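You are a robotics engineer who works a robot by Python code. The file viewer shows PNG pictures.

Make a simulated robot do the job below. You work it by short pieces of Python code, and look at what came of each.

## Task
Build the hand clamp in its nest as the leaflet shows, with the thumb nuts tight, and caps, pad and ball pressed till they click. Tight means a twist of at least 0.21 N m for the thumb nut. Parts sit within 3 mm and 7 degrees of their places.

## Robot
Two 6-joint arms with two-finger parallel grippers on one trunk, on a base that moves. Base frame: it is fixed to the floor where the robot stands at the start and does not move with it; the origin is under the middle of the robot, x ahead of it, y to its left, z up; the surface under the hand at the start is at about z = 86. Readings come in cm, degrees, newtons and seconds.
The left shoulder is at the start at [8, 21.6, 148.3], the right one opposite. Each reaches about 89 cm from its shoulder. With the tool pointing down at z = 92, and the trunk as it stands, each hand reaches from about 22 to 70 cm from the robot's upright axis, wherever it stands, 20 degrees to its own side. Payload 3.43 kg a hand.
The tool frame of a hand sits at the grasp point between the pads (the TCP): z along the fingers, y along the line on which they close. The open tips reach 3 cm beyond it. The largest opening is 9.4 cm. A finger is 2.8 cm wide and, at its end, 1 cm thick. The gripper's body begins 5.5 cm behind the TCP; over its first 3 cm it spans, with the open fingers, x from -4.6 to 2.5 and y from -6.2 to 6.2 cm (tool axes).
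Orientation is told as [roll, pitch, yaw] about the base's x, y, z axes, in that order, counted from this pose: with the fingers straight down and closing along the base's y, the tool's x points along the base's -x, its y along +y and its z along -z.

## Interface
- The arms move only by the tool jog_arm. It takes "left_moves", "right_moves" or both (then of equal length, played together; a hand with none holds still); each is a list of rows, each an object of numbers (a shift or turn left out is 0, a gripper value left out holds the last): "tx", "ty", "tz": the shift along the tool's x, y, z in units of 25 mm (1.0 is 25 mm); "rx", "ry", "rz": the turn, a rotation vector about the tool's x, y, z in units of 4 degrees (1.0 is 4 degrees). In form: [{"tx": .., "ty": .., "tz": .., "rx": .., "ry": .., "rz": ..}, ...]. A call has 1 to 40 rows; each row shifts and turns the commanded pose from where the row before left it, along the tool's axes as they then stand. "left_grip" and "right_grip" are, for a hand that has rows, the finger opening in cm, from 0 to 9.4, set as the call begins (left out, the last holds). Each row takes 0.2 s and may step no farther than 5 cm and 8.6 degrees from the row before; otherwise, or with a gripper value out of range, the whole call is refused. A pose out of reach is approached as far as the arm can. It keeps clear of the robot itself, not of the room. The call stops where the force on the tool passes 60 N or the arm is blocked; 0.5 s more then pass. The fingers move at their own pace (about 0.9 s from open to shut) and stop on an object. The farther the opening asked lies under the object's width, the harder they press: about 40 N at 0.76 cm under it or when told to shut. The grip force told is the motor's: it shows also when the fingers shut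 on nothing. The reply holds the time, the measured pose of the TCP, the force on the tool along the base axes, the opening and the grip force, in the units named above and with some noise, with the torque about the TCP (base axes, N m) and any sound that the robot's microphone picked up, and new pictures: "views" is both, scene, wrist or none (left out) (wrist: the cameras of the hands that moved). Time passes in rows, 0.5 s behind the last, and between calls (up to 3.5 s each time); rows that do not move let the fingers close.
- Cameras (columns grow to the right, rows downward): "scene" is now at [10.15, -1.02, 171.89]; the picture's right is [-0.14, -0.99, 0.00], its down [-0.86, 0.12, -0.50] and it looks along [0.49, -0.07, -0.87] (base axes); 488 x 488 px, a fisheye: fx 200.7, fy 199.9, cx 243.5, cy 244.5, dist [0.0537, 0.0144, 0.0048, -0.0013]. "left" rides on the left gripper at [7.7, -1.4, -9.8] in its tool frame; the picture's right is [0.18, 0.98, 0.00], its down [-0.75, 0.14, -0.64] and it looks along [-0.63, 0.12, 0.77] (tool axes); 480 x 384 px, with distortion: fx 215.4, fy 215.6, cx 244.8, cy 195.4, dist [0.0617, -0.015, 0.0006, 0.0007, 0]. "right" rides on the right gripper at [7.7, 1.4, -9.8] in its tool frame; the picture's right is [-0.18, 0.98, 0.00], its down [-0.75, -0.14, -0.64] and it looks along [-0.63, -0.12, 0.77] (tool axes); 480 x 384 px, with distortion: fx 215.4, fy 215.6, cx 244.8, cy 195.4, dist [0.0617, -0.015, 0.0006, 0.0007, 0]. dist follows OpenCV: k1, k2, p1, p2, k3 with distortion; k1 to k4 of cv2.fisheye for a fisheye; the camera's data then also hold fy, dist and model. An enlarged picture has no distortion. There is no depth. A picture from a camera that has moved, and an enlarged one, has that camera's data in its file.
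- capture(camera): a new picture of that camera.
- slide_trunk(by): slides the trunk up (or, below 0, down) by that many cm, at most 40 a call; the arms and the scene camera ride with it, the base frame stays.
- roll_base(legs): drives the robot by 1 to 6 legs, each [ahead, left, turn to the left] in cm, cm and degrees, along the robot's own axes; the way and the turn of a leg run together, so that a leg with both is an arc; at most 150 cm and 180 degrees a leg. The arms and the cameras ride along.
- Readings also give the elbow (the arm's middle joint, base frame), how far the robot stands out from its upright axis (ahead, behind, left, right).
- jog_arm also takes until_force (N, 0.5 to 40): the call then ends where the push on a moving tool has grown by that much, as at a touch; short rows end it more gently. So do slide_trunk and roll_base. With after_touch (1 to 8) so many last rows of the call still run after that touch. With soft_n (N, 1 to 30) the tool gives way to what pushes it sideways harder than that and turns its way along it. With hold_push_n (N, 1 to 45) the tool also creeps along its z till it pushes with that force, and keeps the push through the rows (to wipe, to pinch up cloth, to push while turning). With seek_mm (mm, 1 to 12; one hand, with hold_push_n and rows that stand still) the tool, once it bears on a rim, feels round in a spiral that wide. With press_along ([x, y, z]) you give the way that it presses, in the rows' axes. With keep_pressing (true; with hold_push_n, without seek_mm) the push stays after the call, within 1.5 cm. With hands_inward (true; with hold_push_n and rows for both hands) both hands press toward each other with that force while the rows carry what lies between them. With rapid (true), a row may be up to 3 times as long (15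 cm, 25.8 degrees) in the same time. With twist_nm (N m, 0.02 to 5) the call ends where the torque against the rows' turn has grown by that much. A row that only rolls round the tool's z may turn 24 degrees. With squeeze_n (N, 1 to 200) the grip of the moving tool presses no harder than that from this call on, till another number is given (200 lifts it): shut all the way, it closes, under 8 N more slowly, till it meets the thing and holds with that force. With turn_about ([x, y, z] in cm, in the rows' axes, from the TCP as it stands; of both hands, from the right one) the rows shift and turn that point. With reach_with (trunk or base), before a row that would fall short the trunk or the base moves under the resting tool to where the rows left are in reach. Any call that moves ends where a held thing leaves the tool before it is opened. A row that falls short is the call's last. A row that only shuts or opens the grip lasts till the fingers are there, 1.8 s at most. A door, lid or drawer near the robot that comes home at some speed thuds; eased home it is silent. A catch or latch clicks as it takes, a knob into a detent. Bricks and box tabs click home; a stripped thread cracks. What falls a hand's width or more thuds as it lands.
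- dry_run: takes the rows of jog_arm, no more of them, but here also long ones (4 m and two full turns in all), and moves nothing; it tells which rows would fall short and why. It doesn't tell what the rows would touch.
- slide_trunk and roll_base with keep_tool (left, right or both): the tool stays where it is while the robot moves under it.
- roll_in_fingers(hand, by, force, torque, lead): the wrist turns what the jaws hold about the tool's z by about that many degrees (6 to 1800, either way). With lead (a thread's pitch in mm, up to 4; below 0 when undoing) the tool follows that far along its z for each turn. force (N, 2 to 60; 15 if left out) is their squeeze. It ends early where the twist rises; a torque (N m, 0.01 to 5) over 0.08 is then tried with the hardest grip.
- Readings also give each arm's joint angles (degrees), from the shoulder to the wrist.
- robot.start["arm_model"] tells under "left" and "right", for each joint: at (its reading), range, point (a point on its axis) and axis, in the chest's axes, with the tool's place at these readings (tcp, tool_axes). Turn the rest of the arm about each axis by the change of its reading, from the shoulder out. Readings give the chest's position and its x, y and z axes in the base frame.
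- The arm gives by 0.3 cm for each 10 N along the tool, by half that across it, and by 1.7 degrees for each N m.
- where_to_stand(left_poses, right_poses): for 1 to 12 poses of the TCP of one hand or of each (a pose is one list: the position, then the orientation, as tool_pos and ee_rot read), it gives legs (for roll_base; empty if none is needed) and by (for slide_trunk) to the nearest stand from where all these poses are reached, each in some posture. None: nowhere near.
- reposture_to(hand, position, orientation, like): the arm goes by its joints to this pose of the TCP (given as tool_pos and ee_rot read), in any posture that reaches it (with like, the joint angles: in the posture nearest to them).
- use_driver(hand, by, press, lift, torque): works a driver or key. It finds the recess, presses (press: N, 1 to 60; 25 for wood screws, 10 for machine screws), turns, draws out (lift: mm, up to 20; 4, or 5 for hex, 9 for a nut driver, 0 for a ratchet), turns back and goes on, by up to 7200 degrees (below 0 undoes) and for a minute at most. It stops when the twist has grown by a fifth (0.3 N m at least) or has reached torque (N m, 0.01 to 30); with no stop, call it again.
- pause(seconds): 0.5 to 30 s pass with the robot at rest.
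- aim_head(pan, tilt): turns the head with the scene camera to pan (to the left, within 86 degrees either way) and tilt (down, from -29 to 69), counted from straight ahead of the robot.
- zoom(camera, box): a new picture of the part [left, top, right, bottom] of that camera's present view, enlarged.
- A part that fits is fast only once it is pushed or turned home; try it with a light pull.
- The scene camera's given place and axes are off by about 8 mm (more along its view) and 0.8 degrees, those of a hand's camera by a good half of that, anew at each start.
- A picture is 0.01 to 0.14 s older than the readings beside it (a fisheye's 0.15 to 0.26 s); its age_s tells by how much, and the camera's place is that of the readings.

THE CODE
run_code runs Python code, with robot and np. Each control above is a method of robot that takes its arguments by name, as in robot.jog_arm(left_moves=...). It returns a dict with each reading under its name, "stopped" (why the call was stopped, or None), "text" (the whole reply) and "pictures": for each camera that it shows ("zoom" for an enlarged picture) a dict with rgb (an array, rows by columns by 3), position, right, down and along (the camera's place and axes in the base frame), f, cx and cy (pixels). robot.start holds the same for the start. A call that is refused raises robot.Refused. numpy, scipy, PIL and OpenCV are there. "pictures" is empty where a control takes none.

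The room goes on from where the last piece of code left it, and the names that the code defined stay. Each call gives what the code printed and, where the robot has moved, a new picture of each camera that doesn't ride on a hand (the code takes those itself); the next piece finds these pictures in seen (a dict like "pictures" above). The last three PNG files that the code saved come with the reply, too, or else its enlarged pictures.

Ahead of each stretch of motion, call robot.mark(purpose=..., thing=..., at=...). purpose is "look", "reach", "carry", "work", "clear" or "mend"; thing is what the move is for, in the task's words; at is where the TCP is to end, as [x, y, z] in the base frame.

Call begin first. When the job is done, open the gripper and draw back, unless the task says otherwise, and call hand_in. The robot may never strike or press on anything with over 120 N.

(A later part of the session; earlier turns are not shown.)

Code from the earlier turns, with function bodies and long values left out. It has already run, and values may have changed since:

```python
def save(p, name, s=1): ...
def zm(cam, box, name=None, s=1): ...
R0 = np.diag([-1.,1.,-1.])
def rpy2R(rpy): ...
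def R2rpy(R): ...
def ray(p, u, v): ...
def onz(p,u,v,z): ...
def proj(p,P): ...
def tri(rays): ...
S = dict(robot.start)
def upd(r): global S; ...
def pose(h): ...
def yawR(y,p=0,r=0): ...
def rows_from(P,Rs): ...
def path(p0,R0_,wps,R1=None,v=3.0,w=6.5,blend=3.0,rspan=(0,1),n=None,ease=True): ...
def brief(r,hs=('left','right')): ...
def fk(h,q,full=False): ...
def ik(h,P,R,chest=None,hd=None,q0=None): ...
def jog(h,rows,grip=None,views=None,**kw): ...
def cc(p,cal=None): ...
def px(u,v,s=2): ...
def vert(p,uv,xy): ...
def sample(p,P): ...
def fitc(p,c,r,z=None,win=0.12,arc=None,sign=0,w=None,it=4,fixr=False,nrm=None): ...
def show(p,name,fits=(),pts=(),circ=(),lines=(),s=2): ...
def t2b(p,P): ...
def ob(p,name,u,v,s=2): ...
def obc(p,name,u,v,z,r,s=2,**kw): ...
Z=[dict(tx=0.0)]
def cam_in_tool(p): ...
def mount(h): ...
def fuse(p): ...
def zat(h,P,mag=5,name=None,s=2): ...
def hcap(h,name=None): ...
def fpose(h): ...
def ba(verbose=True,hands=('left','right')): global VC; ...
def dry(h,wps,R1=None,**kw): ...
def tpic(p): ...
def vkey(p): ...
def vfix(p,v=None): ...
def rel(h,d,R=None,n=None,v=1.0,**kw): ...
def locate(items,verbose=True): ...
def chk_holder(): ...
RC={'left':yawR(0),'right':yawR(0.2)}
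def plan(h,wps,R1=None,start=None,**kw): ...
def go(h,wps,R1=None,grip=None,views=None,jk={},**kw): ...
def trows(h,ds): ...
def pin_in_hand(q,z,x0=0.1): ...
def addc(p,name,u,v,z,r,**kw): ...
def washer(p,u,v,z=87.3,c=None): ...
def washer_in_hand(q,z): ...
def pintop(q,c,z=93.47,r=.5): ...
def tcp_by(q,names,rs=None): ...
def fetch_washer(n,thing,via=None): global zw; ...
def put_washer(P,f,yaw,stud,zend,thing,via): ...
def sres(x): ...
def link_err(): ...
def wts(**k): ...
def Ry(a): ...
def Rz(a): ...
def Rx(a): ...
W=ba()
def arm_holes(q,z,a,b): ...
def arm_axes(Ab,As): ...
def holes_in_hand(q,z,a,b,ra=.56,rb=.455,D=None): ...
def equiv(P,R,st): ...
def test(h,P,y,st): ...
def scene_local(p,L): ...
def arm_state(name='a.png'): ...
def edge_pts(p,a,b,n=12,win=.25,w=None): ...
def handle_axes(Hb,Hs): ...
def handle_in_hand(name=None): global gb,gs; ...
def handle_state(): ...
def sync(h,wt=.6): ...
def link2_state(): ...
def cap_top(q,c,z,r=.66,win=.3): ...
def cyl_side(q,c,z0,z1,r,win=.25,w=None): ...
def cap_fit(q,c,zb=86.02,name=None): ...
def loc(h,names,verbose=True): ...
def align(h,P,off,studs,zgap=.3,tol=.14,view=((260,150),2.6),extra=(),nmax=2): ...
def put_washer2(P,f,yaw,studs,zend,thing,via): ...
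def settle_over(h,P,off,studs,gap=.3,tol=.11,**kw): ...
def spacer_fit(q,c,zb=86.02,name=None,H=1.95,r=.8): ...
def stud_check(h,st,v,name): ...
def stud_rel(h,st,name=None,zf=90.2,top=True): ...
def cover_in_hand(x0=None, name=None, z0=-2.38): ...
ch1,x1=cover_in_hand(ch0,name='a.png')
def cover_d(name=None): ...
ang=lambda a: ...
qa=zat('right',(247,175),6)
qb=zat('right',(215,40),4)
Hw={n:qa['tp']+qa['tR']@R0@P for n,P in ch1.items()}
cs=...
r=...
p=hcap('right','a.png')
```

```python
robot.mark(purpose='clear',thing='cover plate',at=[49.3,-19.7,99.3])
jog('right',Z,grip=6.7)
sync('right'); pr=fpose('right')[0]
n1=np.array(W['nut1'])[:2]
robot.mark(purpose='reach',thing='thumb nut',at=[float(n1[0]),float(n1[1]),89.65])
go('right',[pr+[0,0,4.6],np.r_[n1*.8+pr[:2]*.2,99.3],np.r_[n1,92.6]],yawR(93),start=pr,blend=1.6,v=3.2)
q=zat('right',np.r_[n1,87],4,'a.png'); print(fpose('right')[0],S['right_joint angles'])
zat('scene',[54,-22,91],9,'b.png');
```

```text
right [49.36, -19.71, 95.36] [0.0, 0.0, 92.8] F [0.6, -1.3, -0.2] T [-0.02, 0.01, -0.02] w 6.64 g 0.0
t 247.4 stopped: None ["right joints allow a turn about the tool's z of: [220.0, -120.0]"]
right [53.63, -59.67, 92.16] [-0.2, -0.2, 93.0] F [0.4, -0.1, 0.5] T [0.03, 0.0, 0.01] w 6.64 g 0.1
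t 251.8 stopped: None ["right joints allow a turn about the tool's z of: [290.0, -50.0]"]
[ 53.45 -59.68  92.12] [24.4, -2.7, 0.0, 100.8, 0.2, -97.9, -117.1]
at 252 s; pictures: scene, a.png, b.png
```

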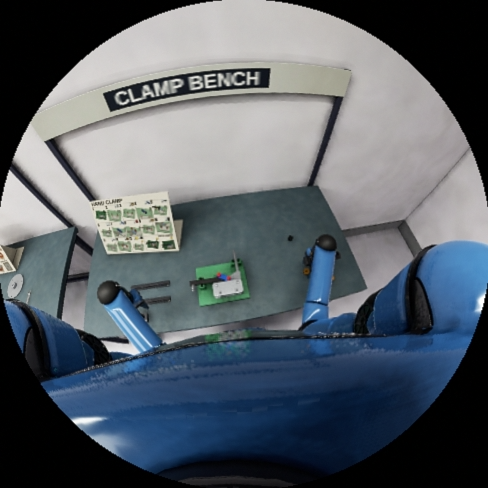

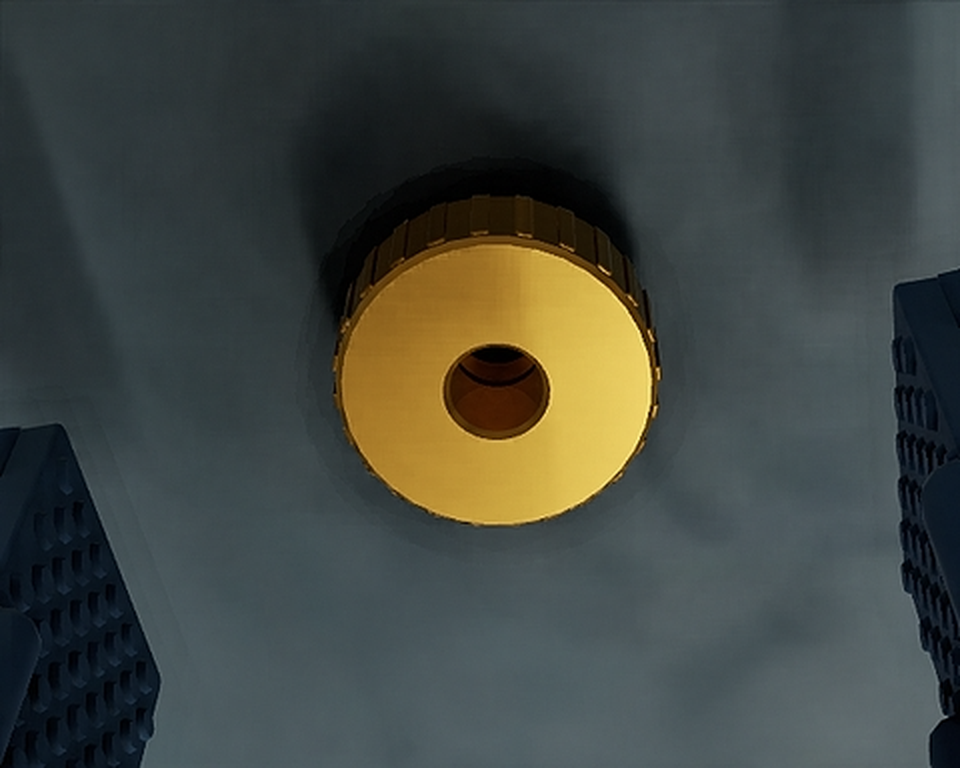

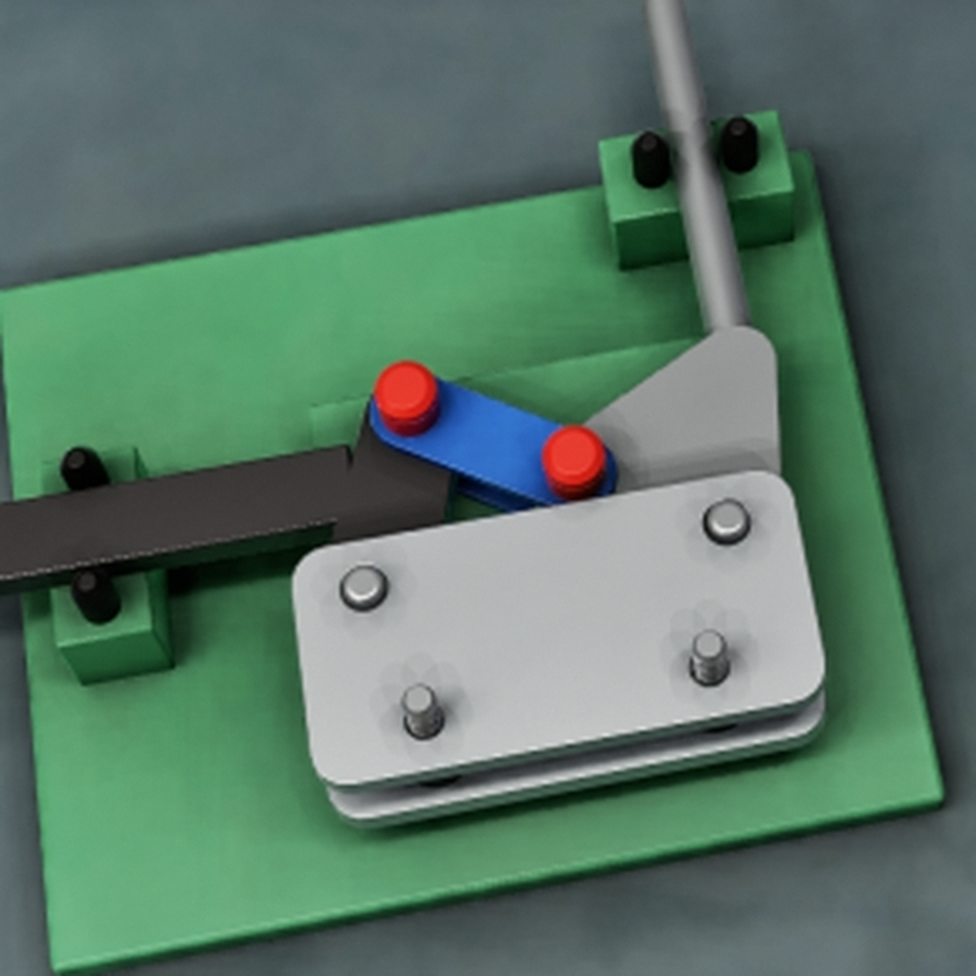

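```python
def nut_fit(q,c,z,name=None):
    f=fitc(q,np.r_[c[:2],z],1.52,win=.25,it=2,sign=-1); f=fitc(q,f['c'],f['r'],win=.05,sign=-1); g=fitc(q,f['c'],.52,win=.08,sign=1)
    print('nut',f['c'],round(f['r'],3),round(f['rms'],3),'hole',g['c'],round(g['r'],3),round(g['rms'],3))
    if name: show(q,name,[f,g])
    return f,g
f,g=nut_fit(q,n1,87.42,'a.png')
pr=q['tp']; tgt=np.r_[g['c'][:2],89.62]
r=go('right',[np.r_[tgt[:2],91.0],tgt],start=pr,n=4,blend=.5,grip=4.4,jk=dict(until_force=8))
q=zat('right',np.r_[n1,87.4],4); f,g=nut_fit(q,n1,87.42,'b.png'); print(q['tp'])
```

```text
nut [ 53.46 -59.8   87.42] 1.434 0.003 hole [ 53.46 -59.8   87.42] 0.496 0.002
right [53.71, -59.97, 89.87] [-0.2, -0.1, 93.0] F [0.2, 0.6, -0.9] T [-0.02, -0.02, 0.01] w 4.37 g 0.1
t 253.4 stopped: None ["right joints allow a turn about the tool's z of: [290.0, -50.0]"]
nut [ 53.46 -59.73  87.42] 1.443 0.003 hole [ 53.46 -59.73  87.42] 0.499 0.002
[ 53.6  -59.88  89.83]
at 253 s; pictures: scene, a.png, b.png
```

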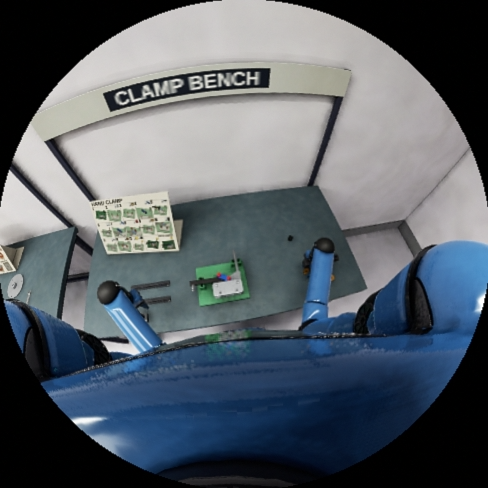

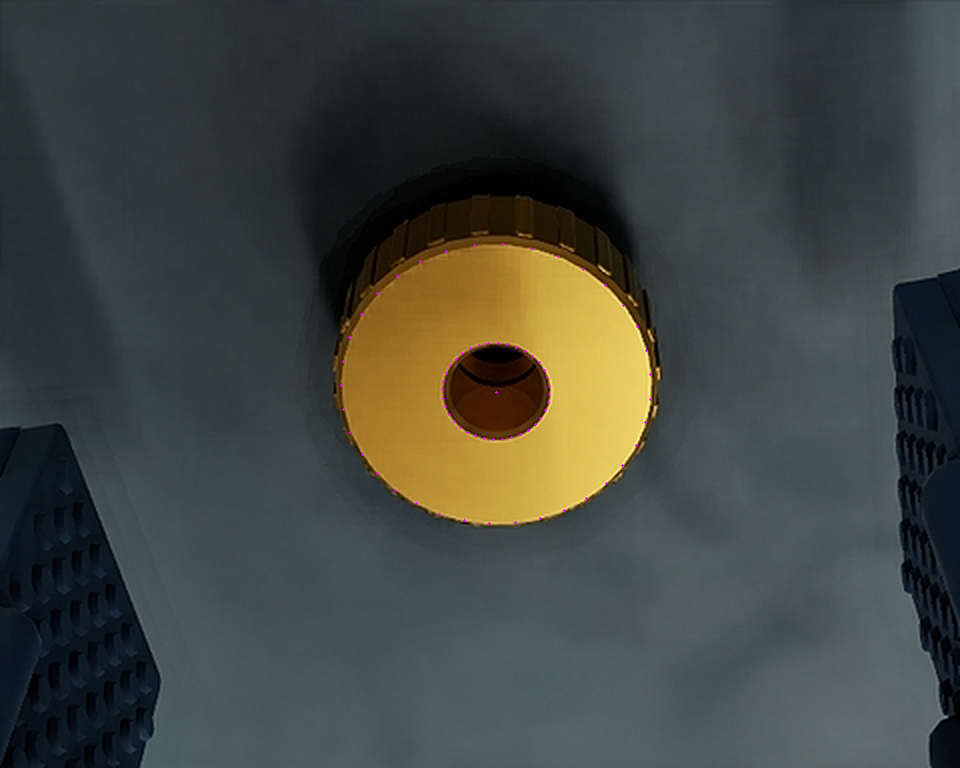

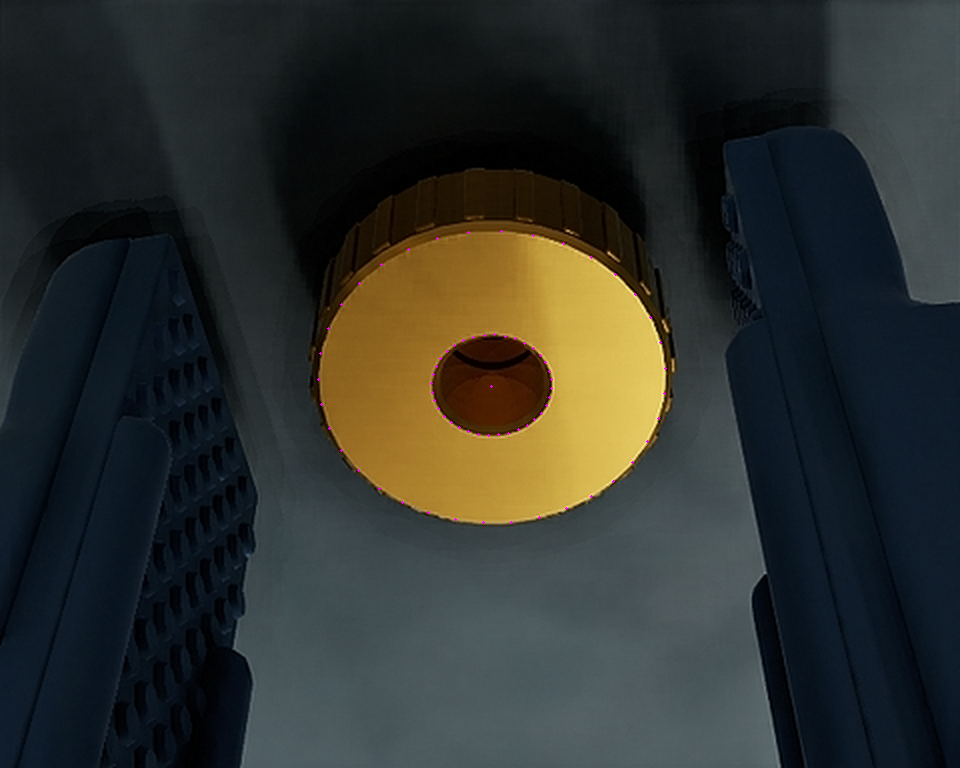

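```python
jog('right',trows('right',[[-.06,.07,-.11]]*2))
r=jog('right',Z,grip=0,squeeze_n=25)
q=zat('right',np.r_[n1,87.4],4); t=tpic(q); zt=87.42-q['tp'][2]; print(q['tp'],zt)
g=fitc(t,[0,0,zt],.5,win=.25,sign=1,it=2); g=fitc(t,g['c'],.5,win=.05,sign=1); f=fitc(t,g['c'],1.44,win=.08,sign=-1,arc=[(-55,55),(125,235)])
print(g['c'],g['r'],f['c'],f['r']); show(t,'a.png',[f,g]);
```

```text
right [53.41, -59.63, 89.6] [-0.2, -0.1, 93.0] F [-0.1, 0.2, -0.7] T [0.02, -0.01, 0.0] w 4.37 g 0.0
t 254.1 stopped: None ["right joints allow a turn about the tool's z of: [290.0, -50.0]"]
right [53.44, -59.64, 89.65] [-0.2, -0.1, 93.0] F [-0.8, -0.9, 0.8] T [0.0, -0.02, -0.01] w 2.71 g 23.4
t 255.8 stopped: None ["right joints allow a turn about the tool's z of: [290.0, -50.0]"]
[ 53.37 -59.57  89.53] -2.1106442937181242
[-0.16 -0.   -2.11] 0.49774460744648563 [-0.16 -0.   -2.11] 1.439859697834631
at 256 s; pictures: scene, a.png
```

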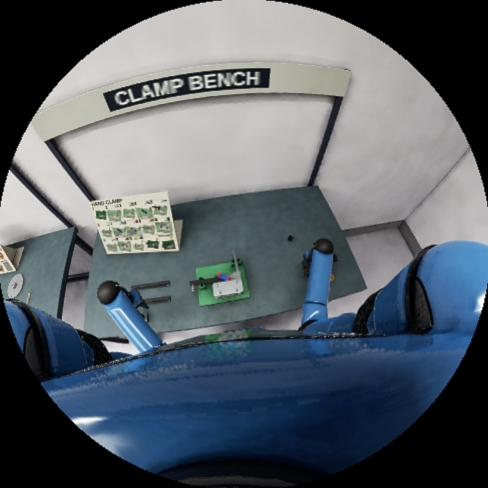

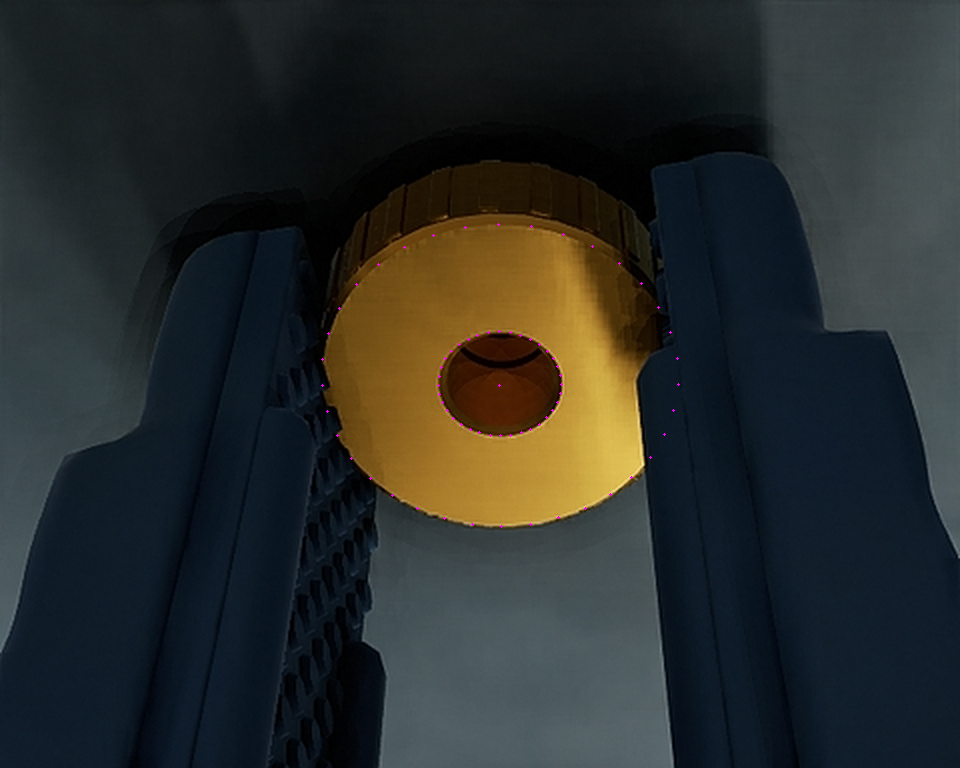

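```python
sync('right'); pr=fpose('right')[0]
off=np.array([-.16,0,-3.53]); R1=yawR(200)
tgt=W['sL']+[0,0,1.1]-R1@R0@off; print(tgt,ik('right',tgt,R1))
robot.mark(purpose='carry',thing='thumb nut',at=list(map(float,tgt-[0,0,1.5])))
go('right',[pr+[0,0,6],[51,-42,99.5],tgt],R1,start=pr,v=3.2,blend=4,rspan=(.05,.98))
print(S['right_joint angles'])
qq,v=loc('right',['sR']); print(qq['tp'],hcap('right')['tp'])
show(hcap('right'),'b.png',circ=[(W['sL'],.3),(W['sR'],.3)])
q=zat('right',W['sL']-[0,0,1],4); show(q,'a.png',circ=[(W['sL'],.3),(np.r_[W['sL'][:2],92.97],.48)]);
```

```text
[ 47.46 -19.87  99.46] (array([ -45.9,    2.1,    0. ,  108.7,    0. , -110.8, -154. ]), 0.0, 4.2)
right [47.37, -20.03, 99.31] [0.2, 0.1, -160.1] F [-0.3, 1.0, -0.3] T [0.01, 0.0, 0.03] w 2.71 g 22.8
t 260.9 stopped: None ["right joints allow a turn about the tool's z of: [320.0, -10.0]"]
[-45.9, 1.9, 0.0, 108.6, -0.3, -110.6, -154.0]
   sR [-0.08  0.12  0.  ] 0.004  used 1
[ 47.35 -20.03  99.3 ] [ 47.28 -19.92  99.3 ]
at 261 s; pictures: scene, b.png, a.png
```

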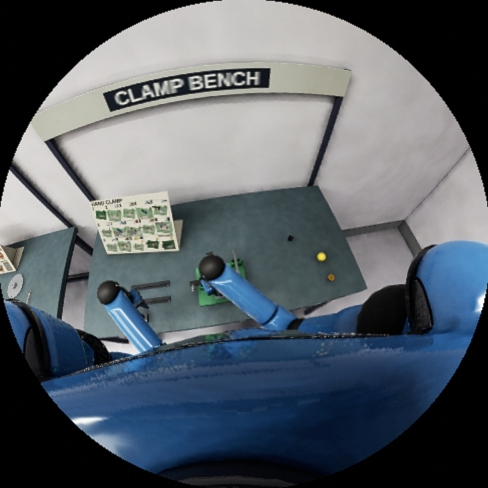

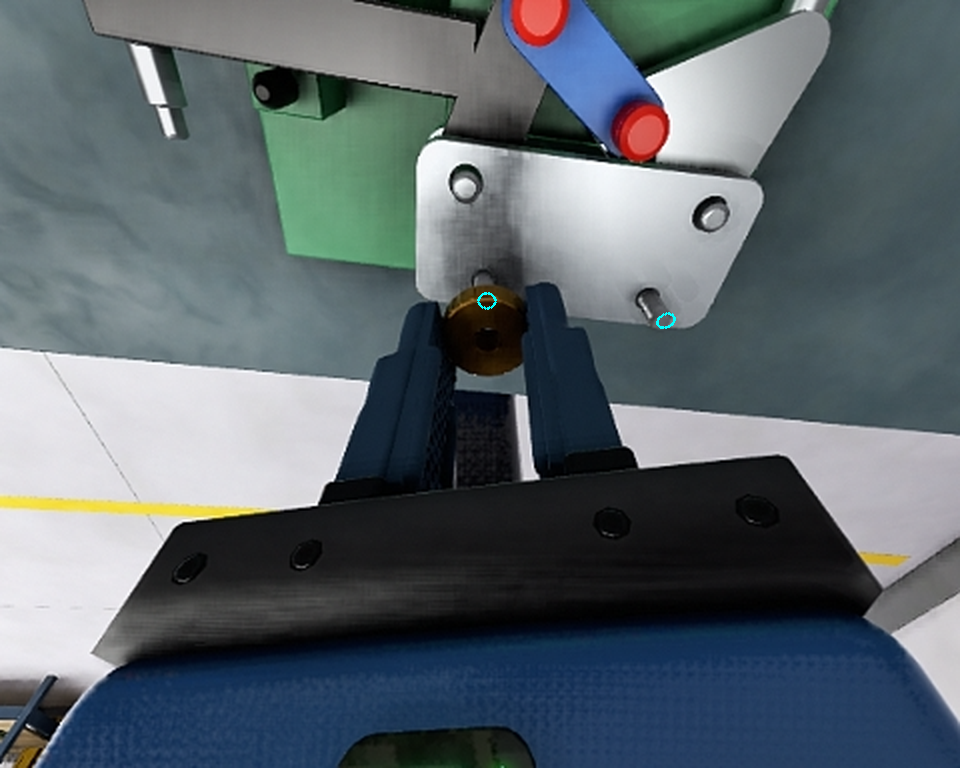

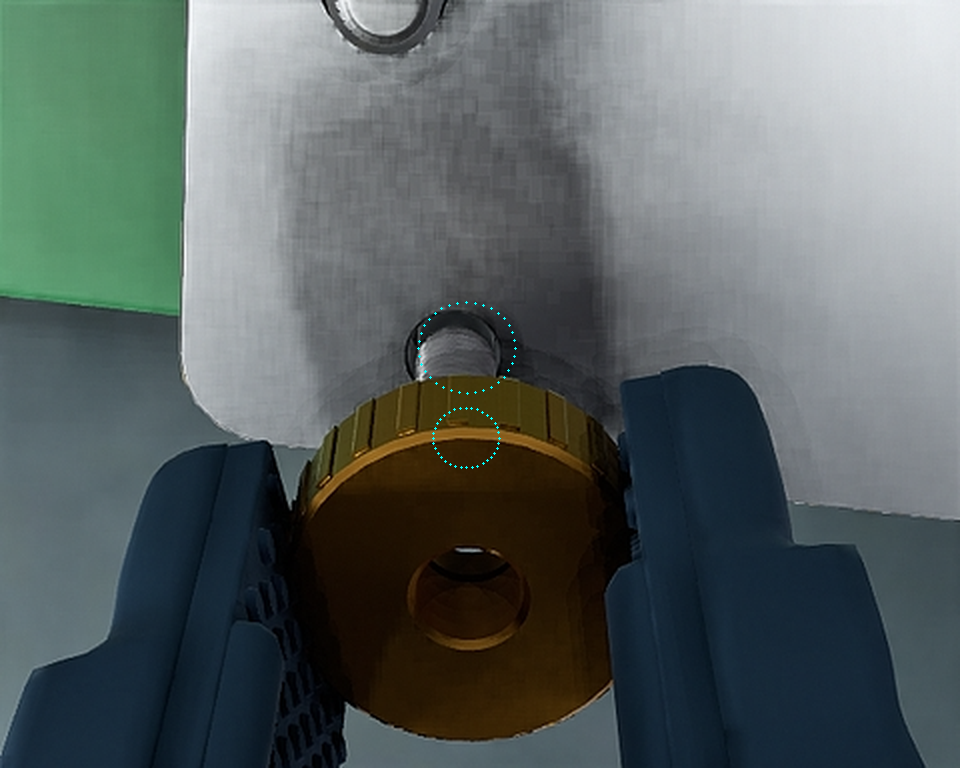

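```python
spB=zat('right',(85,52),4,'b.png'); spBv=v.copy()
q=zat('right',(245,168),5); t=tpic(q); g=fitc(t,[-.16,0,-2.11],.5,win=.08,sign=0); print('hole in hand',g['c'],g['r'],g['rms'])
d=W['sL']-(qq['tp']+qq['tR']@R0@off); print(d)
jog('right',trows('right',[[d[0]*.35,d[1]*.35,(d[2]+.3)/2]]*2))
qq,v=loc('right',['sR']); d=W['sL']-(qq['tp']+qq['tR']@R0@off); print('d',d)
q=vfix(zat('right',W['sL']-[0,0,1],4),v); show(q,'a.png',circ=[(W['sL'],.3),(np.r_[W['sL'][:2],92.97],.48)]);
```

```text
hole in hand [-0.15 -0.   -2.11] 0.49271075163776534 0.00805615761536882
[ 0.11  0.18 -0.94]
right [47.62, -19.8, 98.67] [0.2, 0.2, -160.1] F [-0.8, 0.3, -0.6] T [0.01, -0.01, 0.02] w 2.71 g 23.2
t 261.7 stopped: None ["right joints allow a turn about the tool's z of: [320.0, -10.0]"]
   sR [-0.03  0.02  0.  ] 0.006  used 1
d [-0.08 -0.08 -0.27]
at 262 s; pictures: scene, b.png, a.png
```

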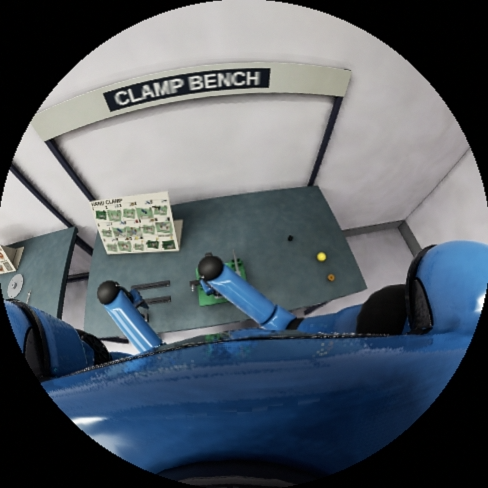

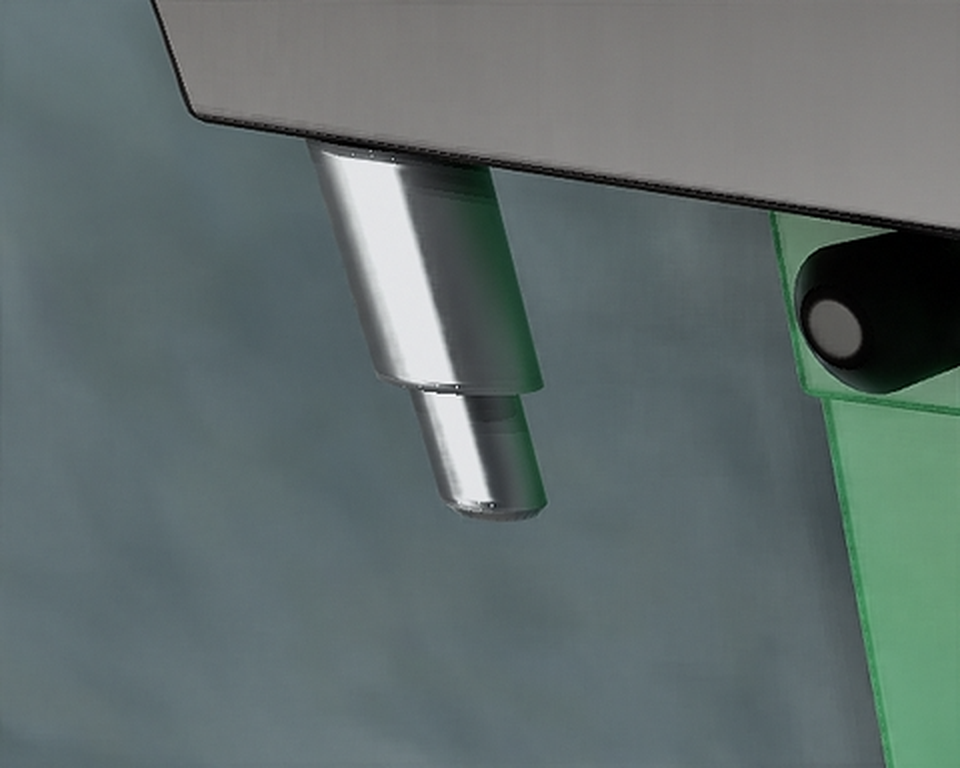

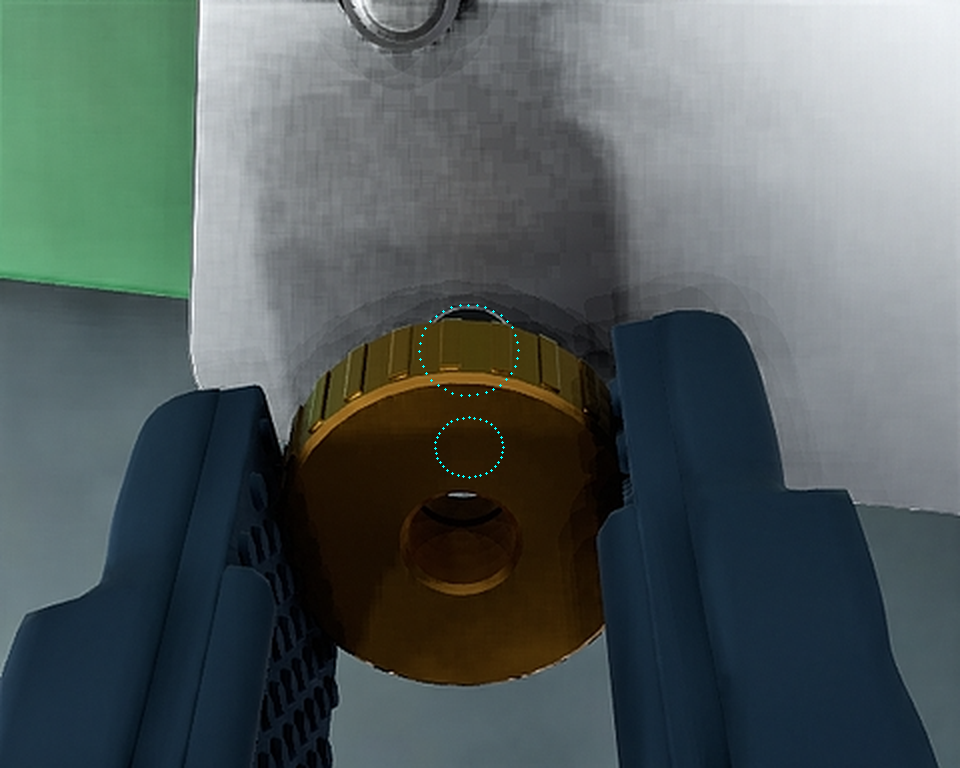

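```python
r=jog('right',trows('right',[[-.03,-.03,-.2]]+[[0,0,-.2]]*9),until_force=5)
qq,v=loc('right',['sR']); X=qq['tp']+qq['tR']@R0@off; print('X',X,W['sL']-X)
q=vfix(zat('right',(245,168),4),v); show(q,'a.png',circ=[(W['sL'],.3)]);
```

```text
right [47.44, -19.85, 97.09] [0.1, 0.2, -160.1] F [0.3, -0.5, 0.5] T [0.06, 0.02, 0.02] w 2.71 g 23.3
t 264.3 stopped: stopped in row 10 (right hand): the force on the tool changed by as much as was asked; the commanded pose now lies on the row's line, as far along as the tool got ["right joints allow a turn about the tool's z of: [320.0, -10.0]", "stopped in row 10 (right hand): the force on the tool changed by as much as was asked; the commanded pose now lies on the row's line, as far along as the tool got"]
   sR [-0.07  0.15  0.  ] 0.006  used 1
X [ 47.55 -19.87  93.57] [0.07 0.05 1.27]
at 264 s; pictures: scene, a.png
```

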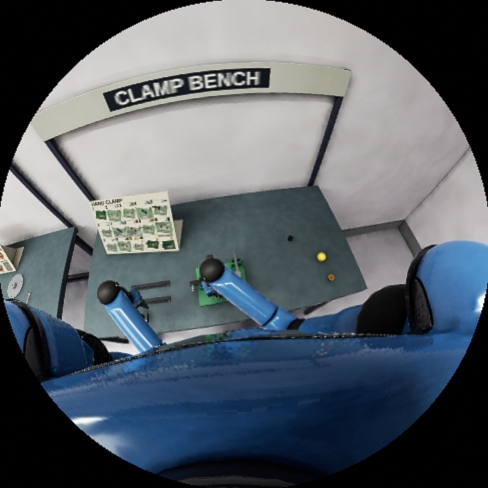

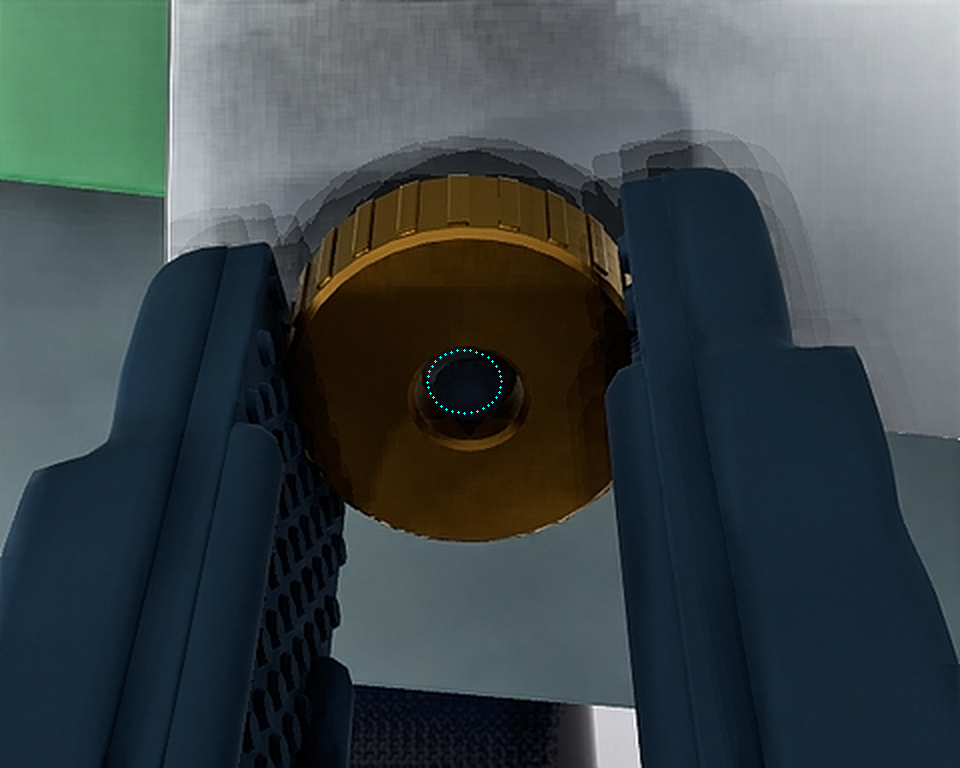

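```python
robot.mark(purpose='work',thing='thumb nut',at=[47.6,-19.8,96.5])
z0=qq['tp'][2]
try:
    r=jog('right',[dict(rz=2.)]+[dict(rz=5.)]*14+[dict(rz=3.)],hold_push_n=4,turn_about=[.16,0,0],twist_nm=.2)
except robot.Refused as e:
    print('refused',e)
    r=jog('right',[dict(rz=2.)]*38,hold_push_n=4,turn_about=[.16,0,0],twist_nm=.2)
RC['right']=fpose('right')[1]
p=hcap('right','b.png'); print(p['tp'],R2rpy(p['tR']),S['right_joint angles'])
q=zat('right',(245,168),4,'a.png')
```

```text
right [47.61, -19.98, 97.07] [0.0, 0.2, -100.0] F [0.0, 2.0, 3.8] T [0.0, -0.01, 0.01] w 2.71 g 23.9
t 268.1 stopped: None ["right joints allow a turn about the tool's z of: [20.0, -310.0]"]
[ 47.52 -19.91  97.05] [   0.01    0.15 -100.02] [-45.4, 1.2, 0.0, 105.1, 0.1, -106.2, 145.6]
at 268 s; pictures: scene, b.png, a.png
```

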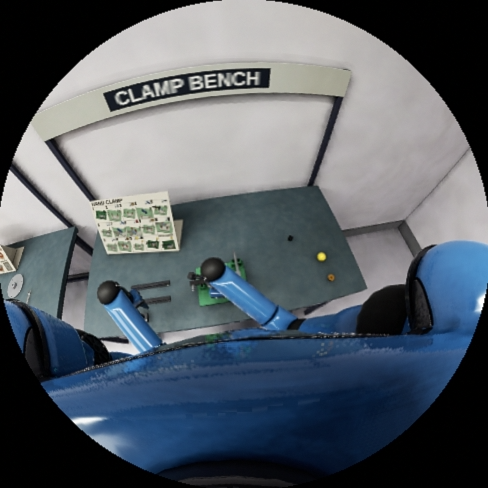

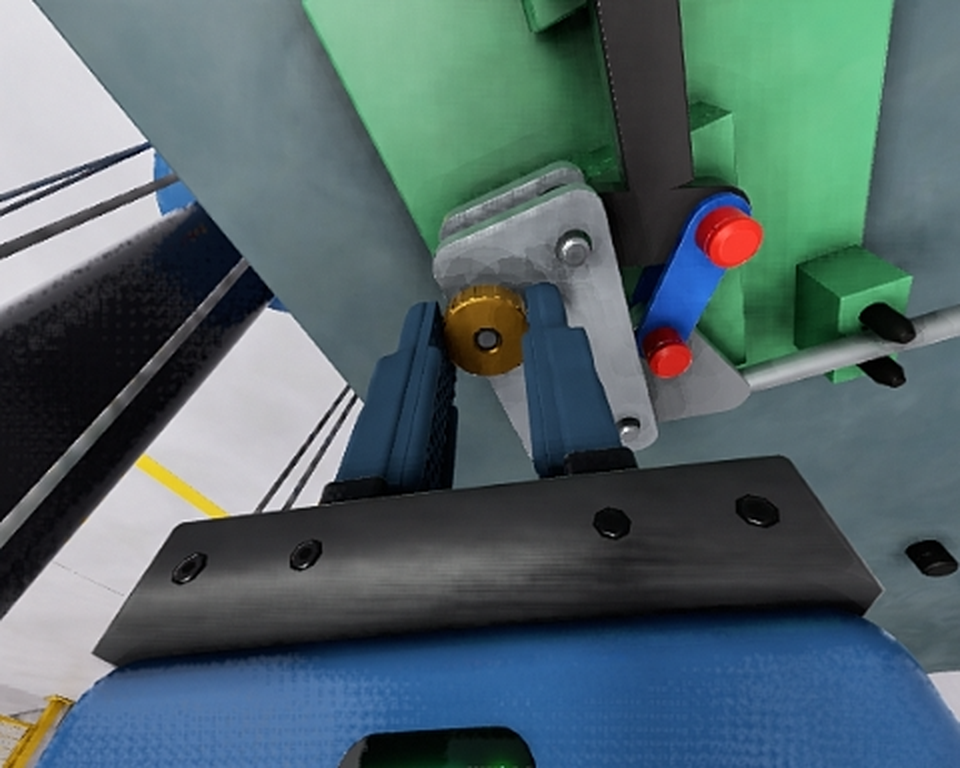

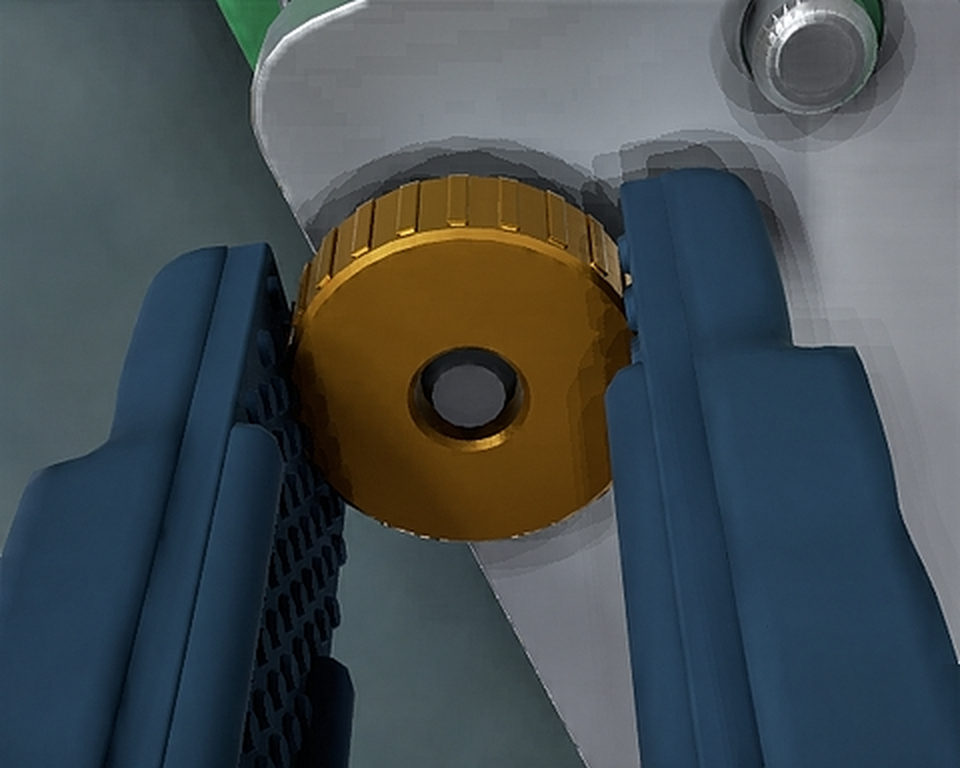

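```python
def nut_state(name=None,z=None,c=(0,0)):
    q=zat('right',(245,168),5); t=tpic(q)
    # top face: outer edge 1.44 and hole 0.498 give its depth from the size
    zt=-2.11 if z is None else z
    g=fitc(t,[c[0],c[1],zt],.5,win=.3,it=2); f=fitc(t,g['c'],1.44,win=.1,arc=[(-55,55),(125,235)]); g=fitc(t,f['c'],.5,win=.04)
    s=fitc(t,g['c']-[0,0,.0],.3,win=.1,fixr=True)
    cam=cc(t)['position']; k=1.44/f['r']; C=cam+(f['c']-cam)*k
    a,dd=ray(cc(t),*s['uv']); tt=((C[:2]-a[:2])@dd[:2])/(dd[:2]@dd[:2]); zs=(a+dd*tt)[2]
    print('nut in hand',f['c'].round(2),'r',round(f['r'],3),round(f['rms'],3),'by size',C.round(2),'stud above nut top',round(zs-C[2],3),round(s['rms'],3),'tp',q['tp'])
    if name: show(t,name,[f,g,s])
    return f['c'],zs-C[2],q
c_,e0,q=nut_state('b.png',c=(-.16,0))
dW=q['tR']@R0@np.array([c_[0],c_[1],0]); dt=q['tR'].T@dW/2.5; print(dW)
rows=Z*3+[dict(tx=float(dt[0]),ty=float(dt[1]))]+[dict(rz=-2.)]+[dict(rz=-5.5)]*11+[dict(rz=-2.5)]
r=jog('right',rows,grip=3.8); RC['right']=fpose('right')[1]; print(S['right_joint angles'])
c_,e1,q=nut_state('a.png')
```

```text
nut in hand [-0.22  0.01 -2.11] r 1.484 0.005 by size [-0.44  0.05 -1.76] stud above nut top 0.022 0.004 tp [ 47.52 -19.91  97.05]
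[0.04 0.22 0.  ]
right [47.78, -19.8, 96.91] [0.1, 0.1, 160.2] F [-0.1, 0.5, 0.1] T [0.0, 0.04, 0.0] w 3.82 g 0.0
t 272.8 stopped: None ["right joints allow a turn about the tool's z of: [280.0, -50.0]"]
[-45.7, 1.6, 0.0, 104.4, -0.2, -106.0, -114.4]
nut in hand [ 0.13  0.05 -2.11] r 1.514 0.004 by size [-0.25  0.12 -1.53] stud above nut top 0.013 0.0 tp [ 47.66 -19.68  96.85]
at 273 s; pictures: scene, b.png, a.png
```

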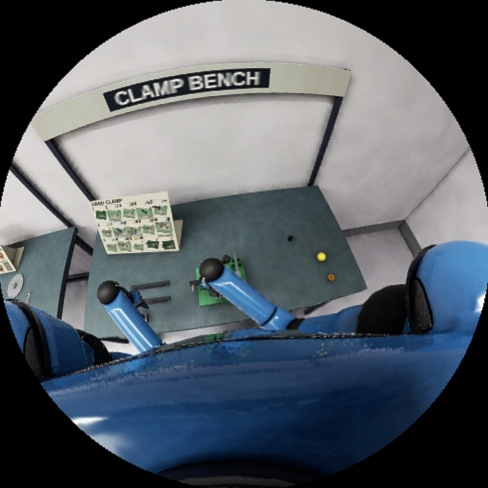

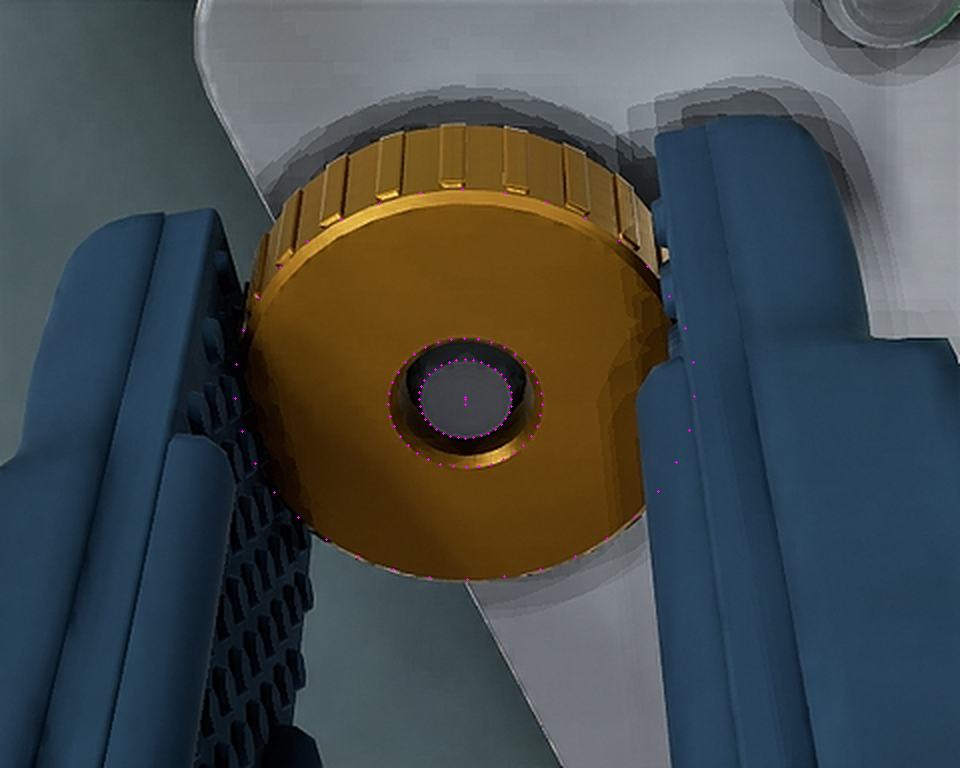

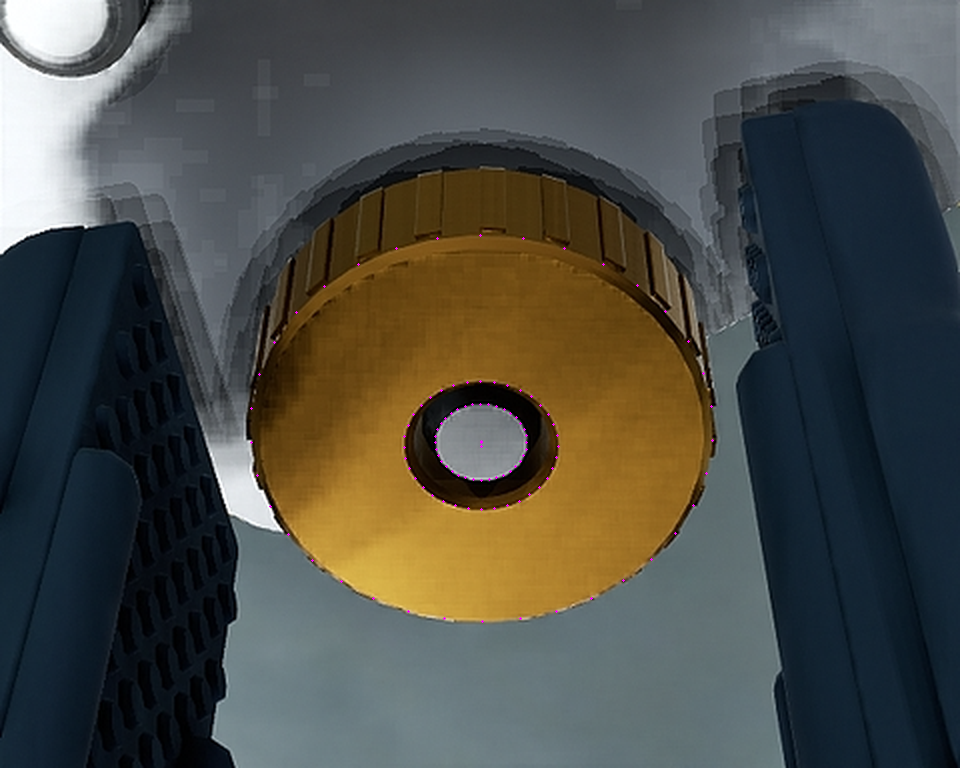

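```python
def nut_state(name=None,st='sL',zn=None):
    q=zat('right',(245,168),5); t=tpic(q); zs=W[st][2]-q['tp'][2]
    c0=np.r_[(R0.T@q['tR'].T@(W[st]-q['tp']))[:2],zs]
    s=fitc(t,c0,.3,win=.2,fixr=True,it=2); s=fitc(t,s['c'],.3,win=.04,fixr=True)
    g=fitc(t,s['c'] if zn is None else np.r_[s['c'][:2],zs-zn],.5,win=.08); g=fitc(t,g['c'],.5,win=.03)
    a,dd=ray(cc(t),*g['uv']); tt=((s['c'][:2]-a[:2])@dd[:2])/(dd[:2]@dd[:2]); zt=(a+dd*tt)[2]
    dW=q['tR']@R0@np.r_[s['c'][:2],0]
    print('stud in hand',s['c'].round(2),round(s['rms'],3),'stud above nut top',round(zs-zt,3),round(g['rms'],3),'tp',q['tp'],'dW',dW)
    if name: show(t,name,[g,s])
    return dW,zs-zt,q
dW,e1,q=nut_state('a.png')
```

```text
stud in hand [ 0.08  0.06 -2.01] 0.002 stud above nut top -0.05 0.001 tp [ 47.66 -19.68  96.85] dW [-0.09 -0.03 -0.  ]
at 273 s; pictures: a.png
```

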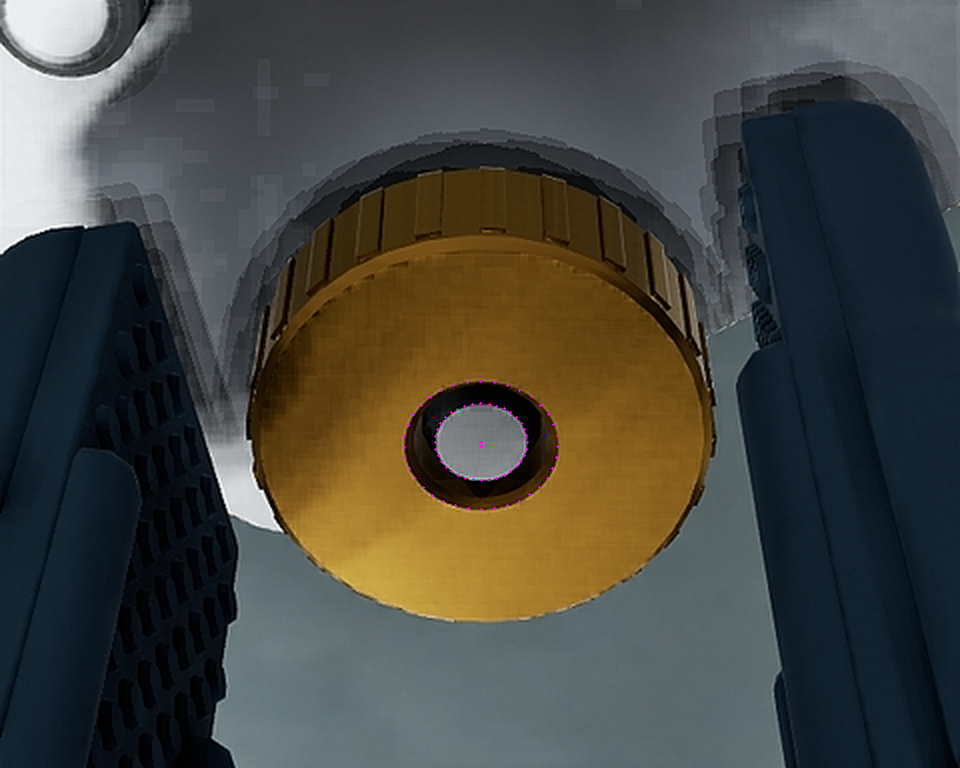

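```python
jog('right',trows('right',[[-.05,-.02,.2]]))
r=upd(robot.roll_in_fingers(hand='right',by=1800,lead=1.25,torque=0.28,force=15)); brief(r,('right',)); print(S['right_joint angles'])
RC['right']=fpose('right')[1]
dW,e2,q=nut_state('a.png',zn=.4)
```

```text
right [47.79, -19.73, 97.04] [0.0, 0.2, 160.0] F [-0.1, 0.0, 0.6] T [-0.02, -0.01, -0.02] w 3.82 g 0.1
t 273.4 stopped: None ["right joints allow a turn about the tool's z of: [280.0, -50.0]"]
right [47.63, -19.9, 96.65] [-0.5, -0.4, -100.4] F [0.7, 0.3, 0.2] T [0.01, 0.0, 0.0] w 4.49 g 0.1
t 338.2 stopped: None ['fingers rolled: 1160.0', 'strokes: 7']
[-45.5, 1.8, 0.0, 103.8, 0.2, -106.2, 146.1]
stud in hand [-0.03 -0.02 -1.78] 0.002 stud above nut top 0.347 0.003 tp [ 47.54 -19.81  96.61] dW [-0.01  0.03 -0.  ]
at 338 s; pictures: scene, a.png
```

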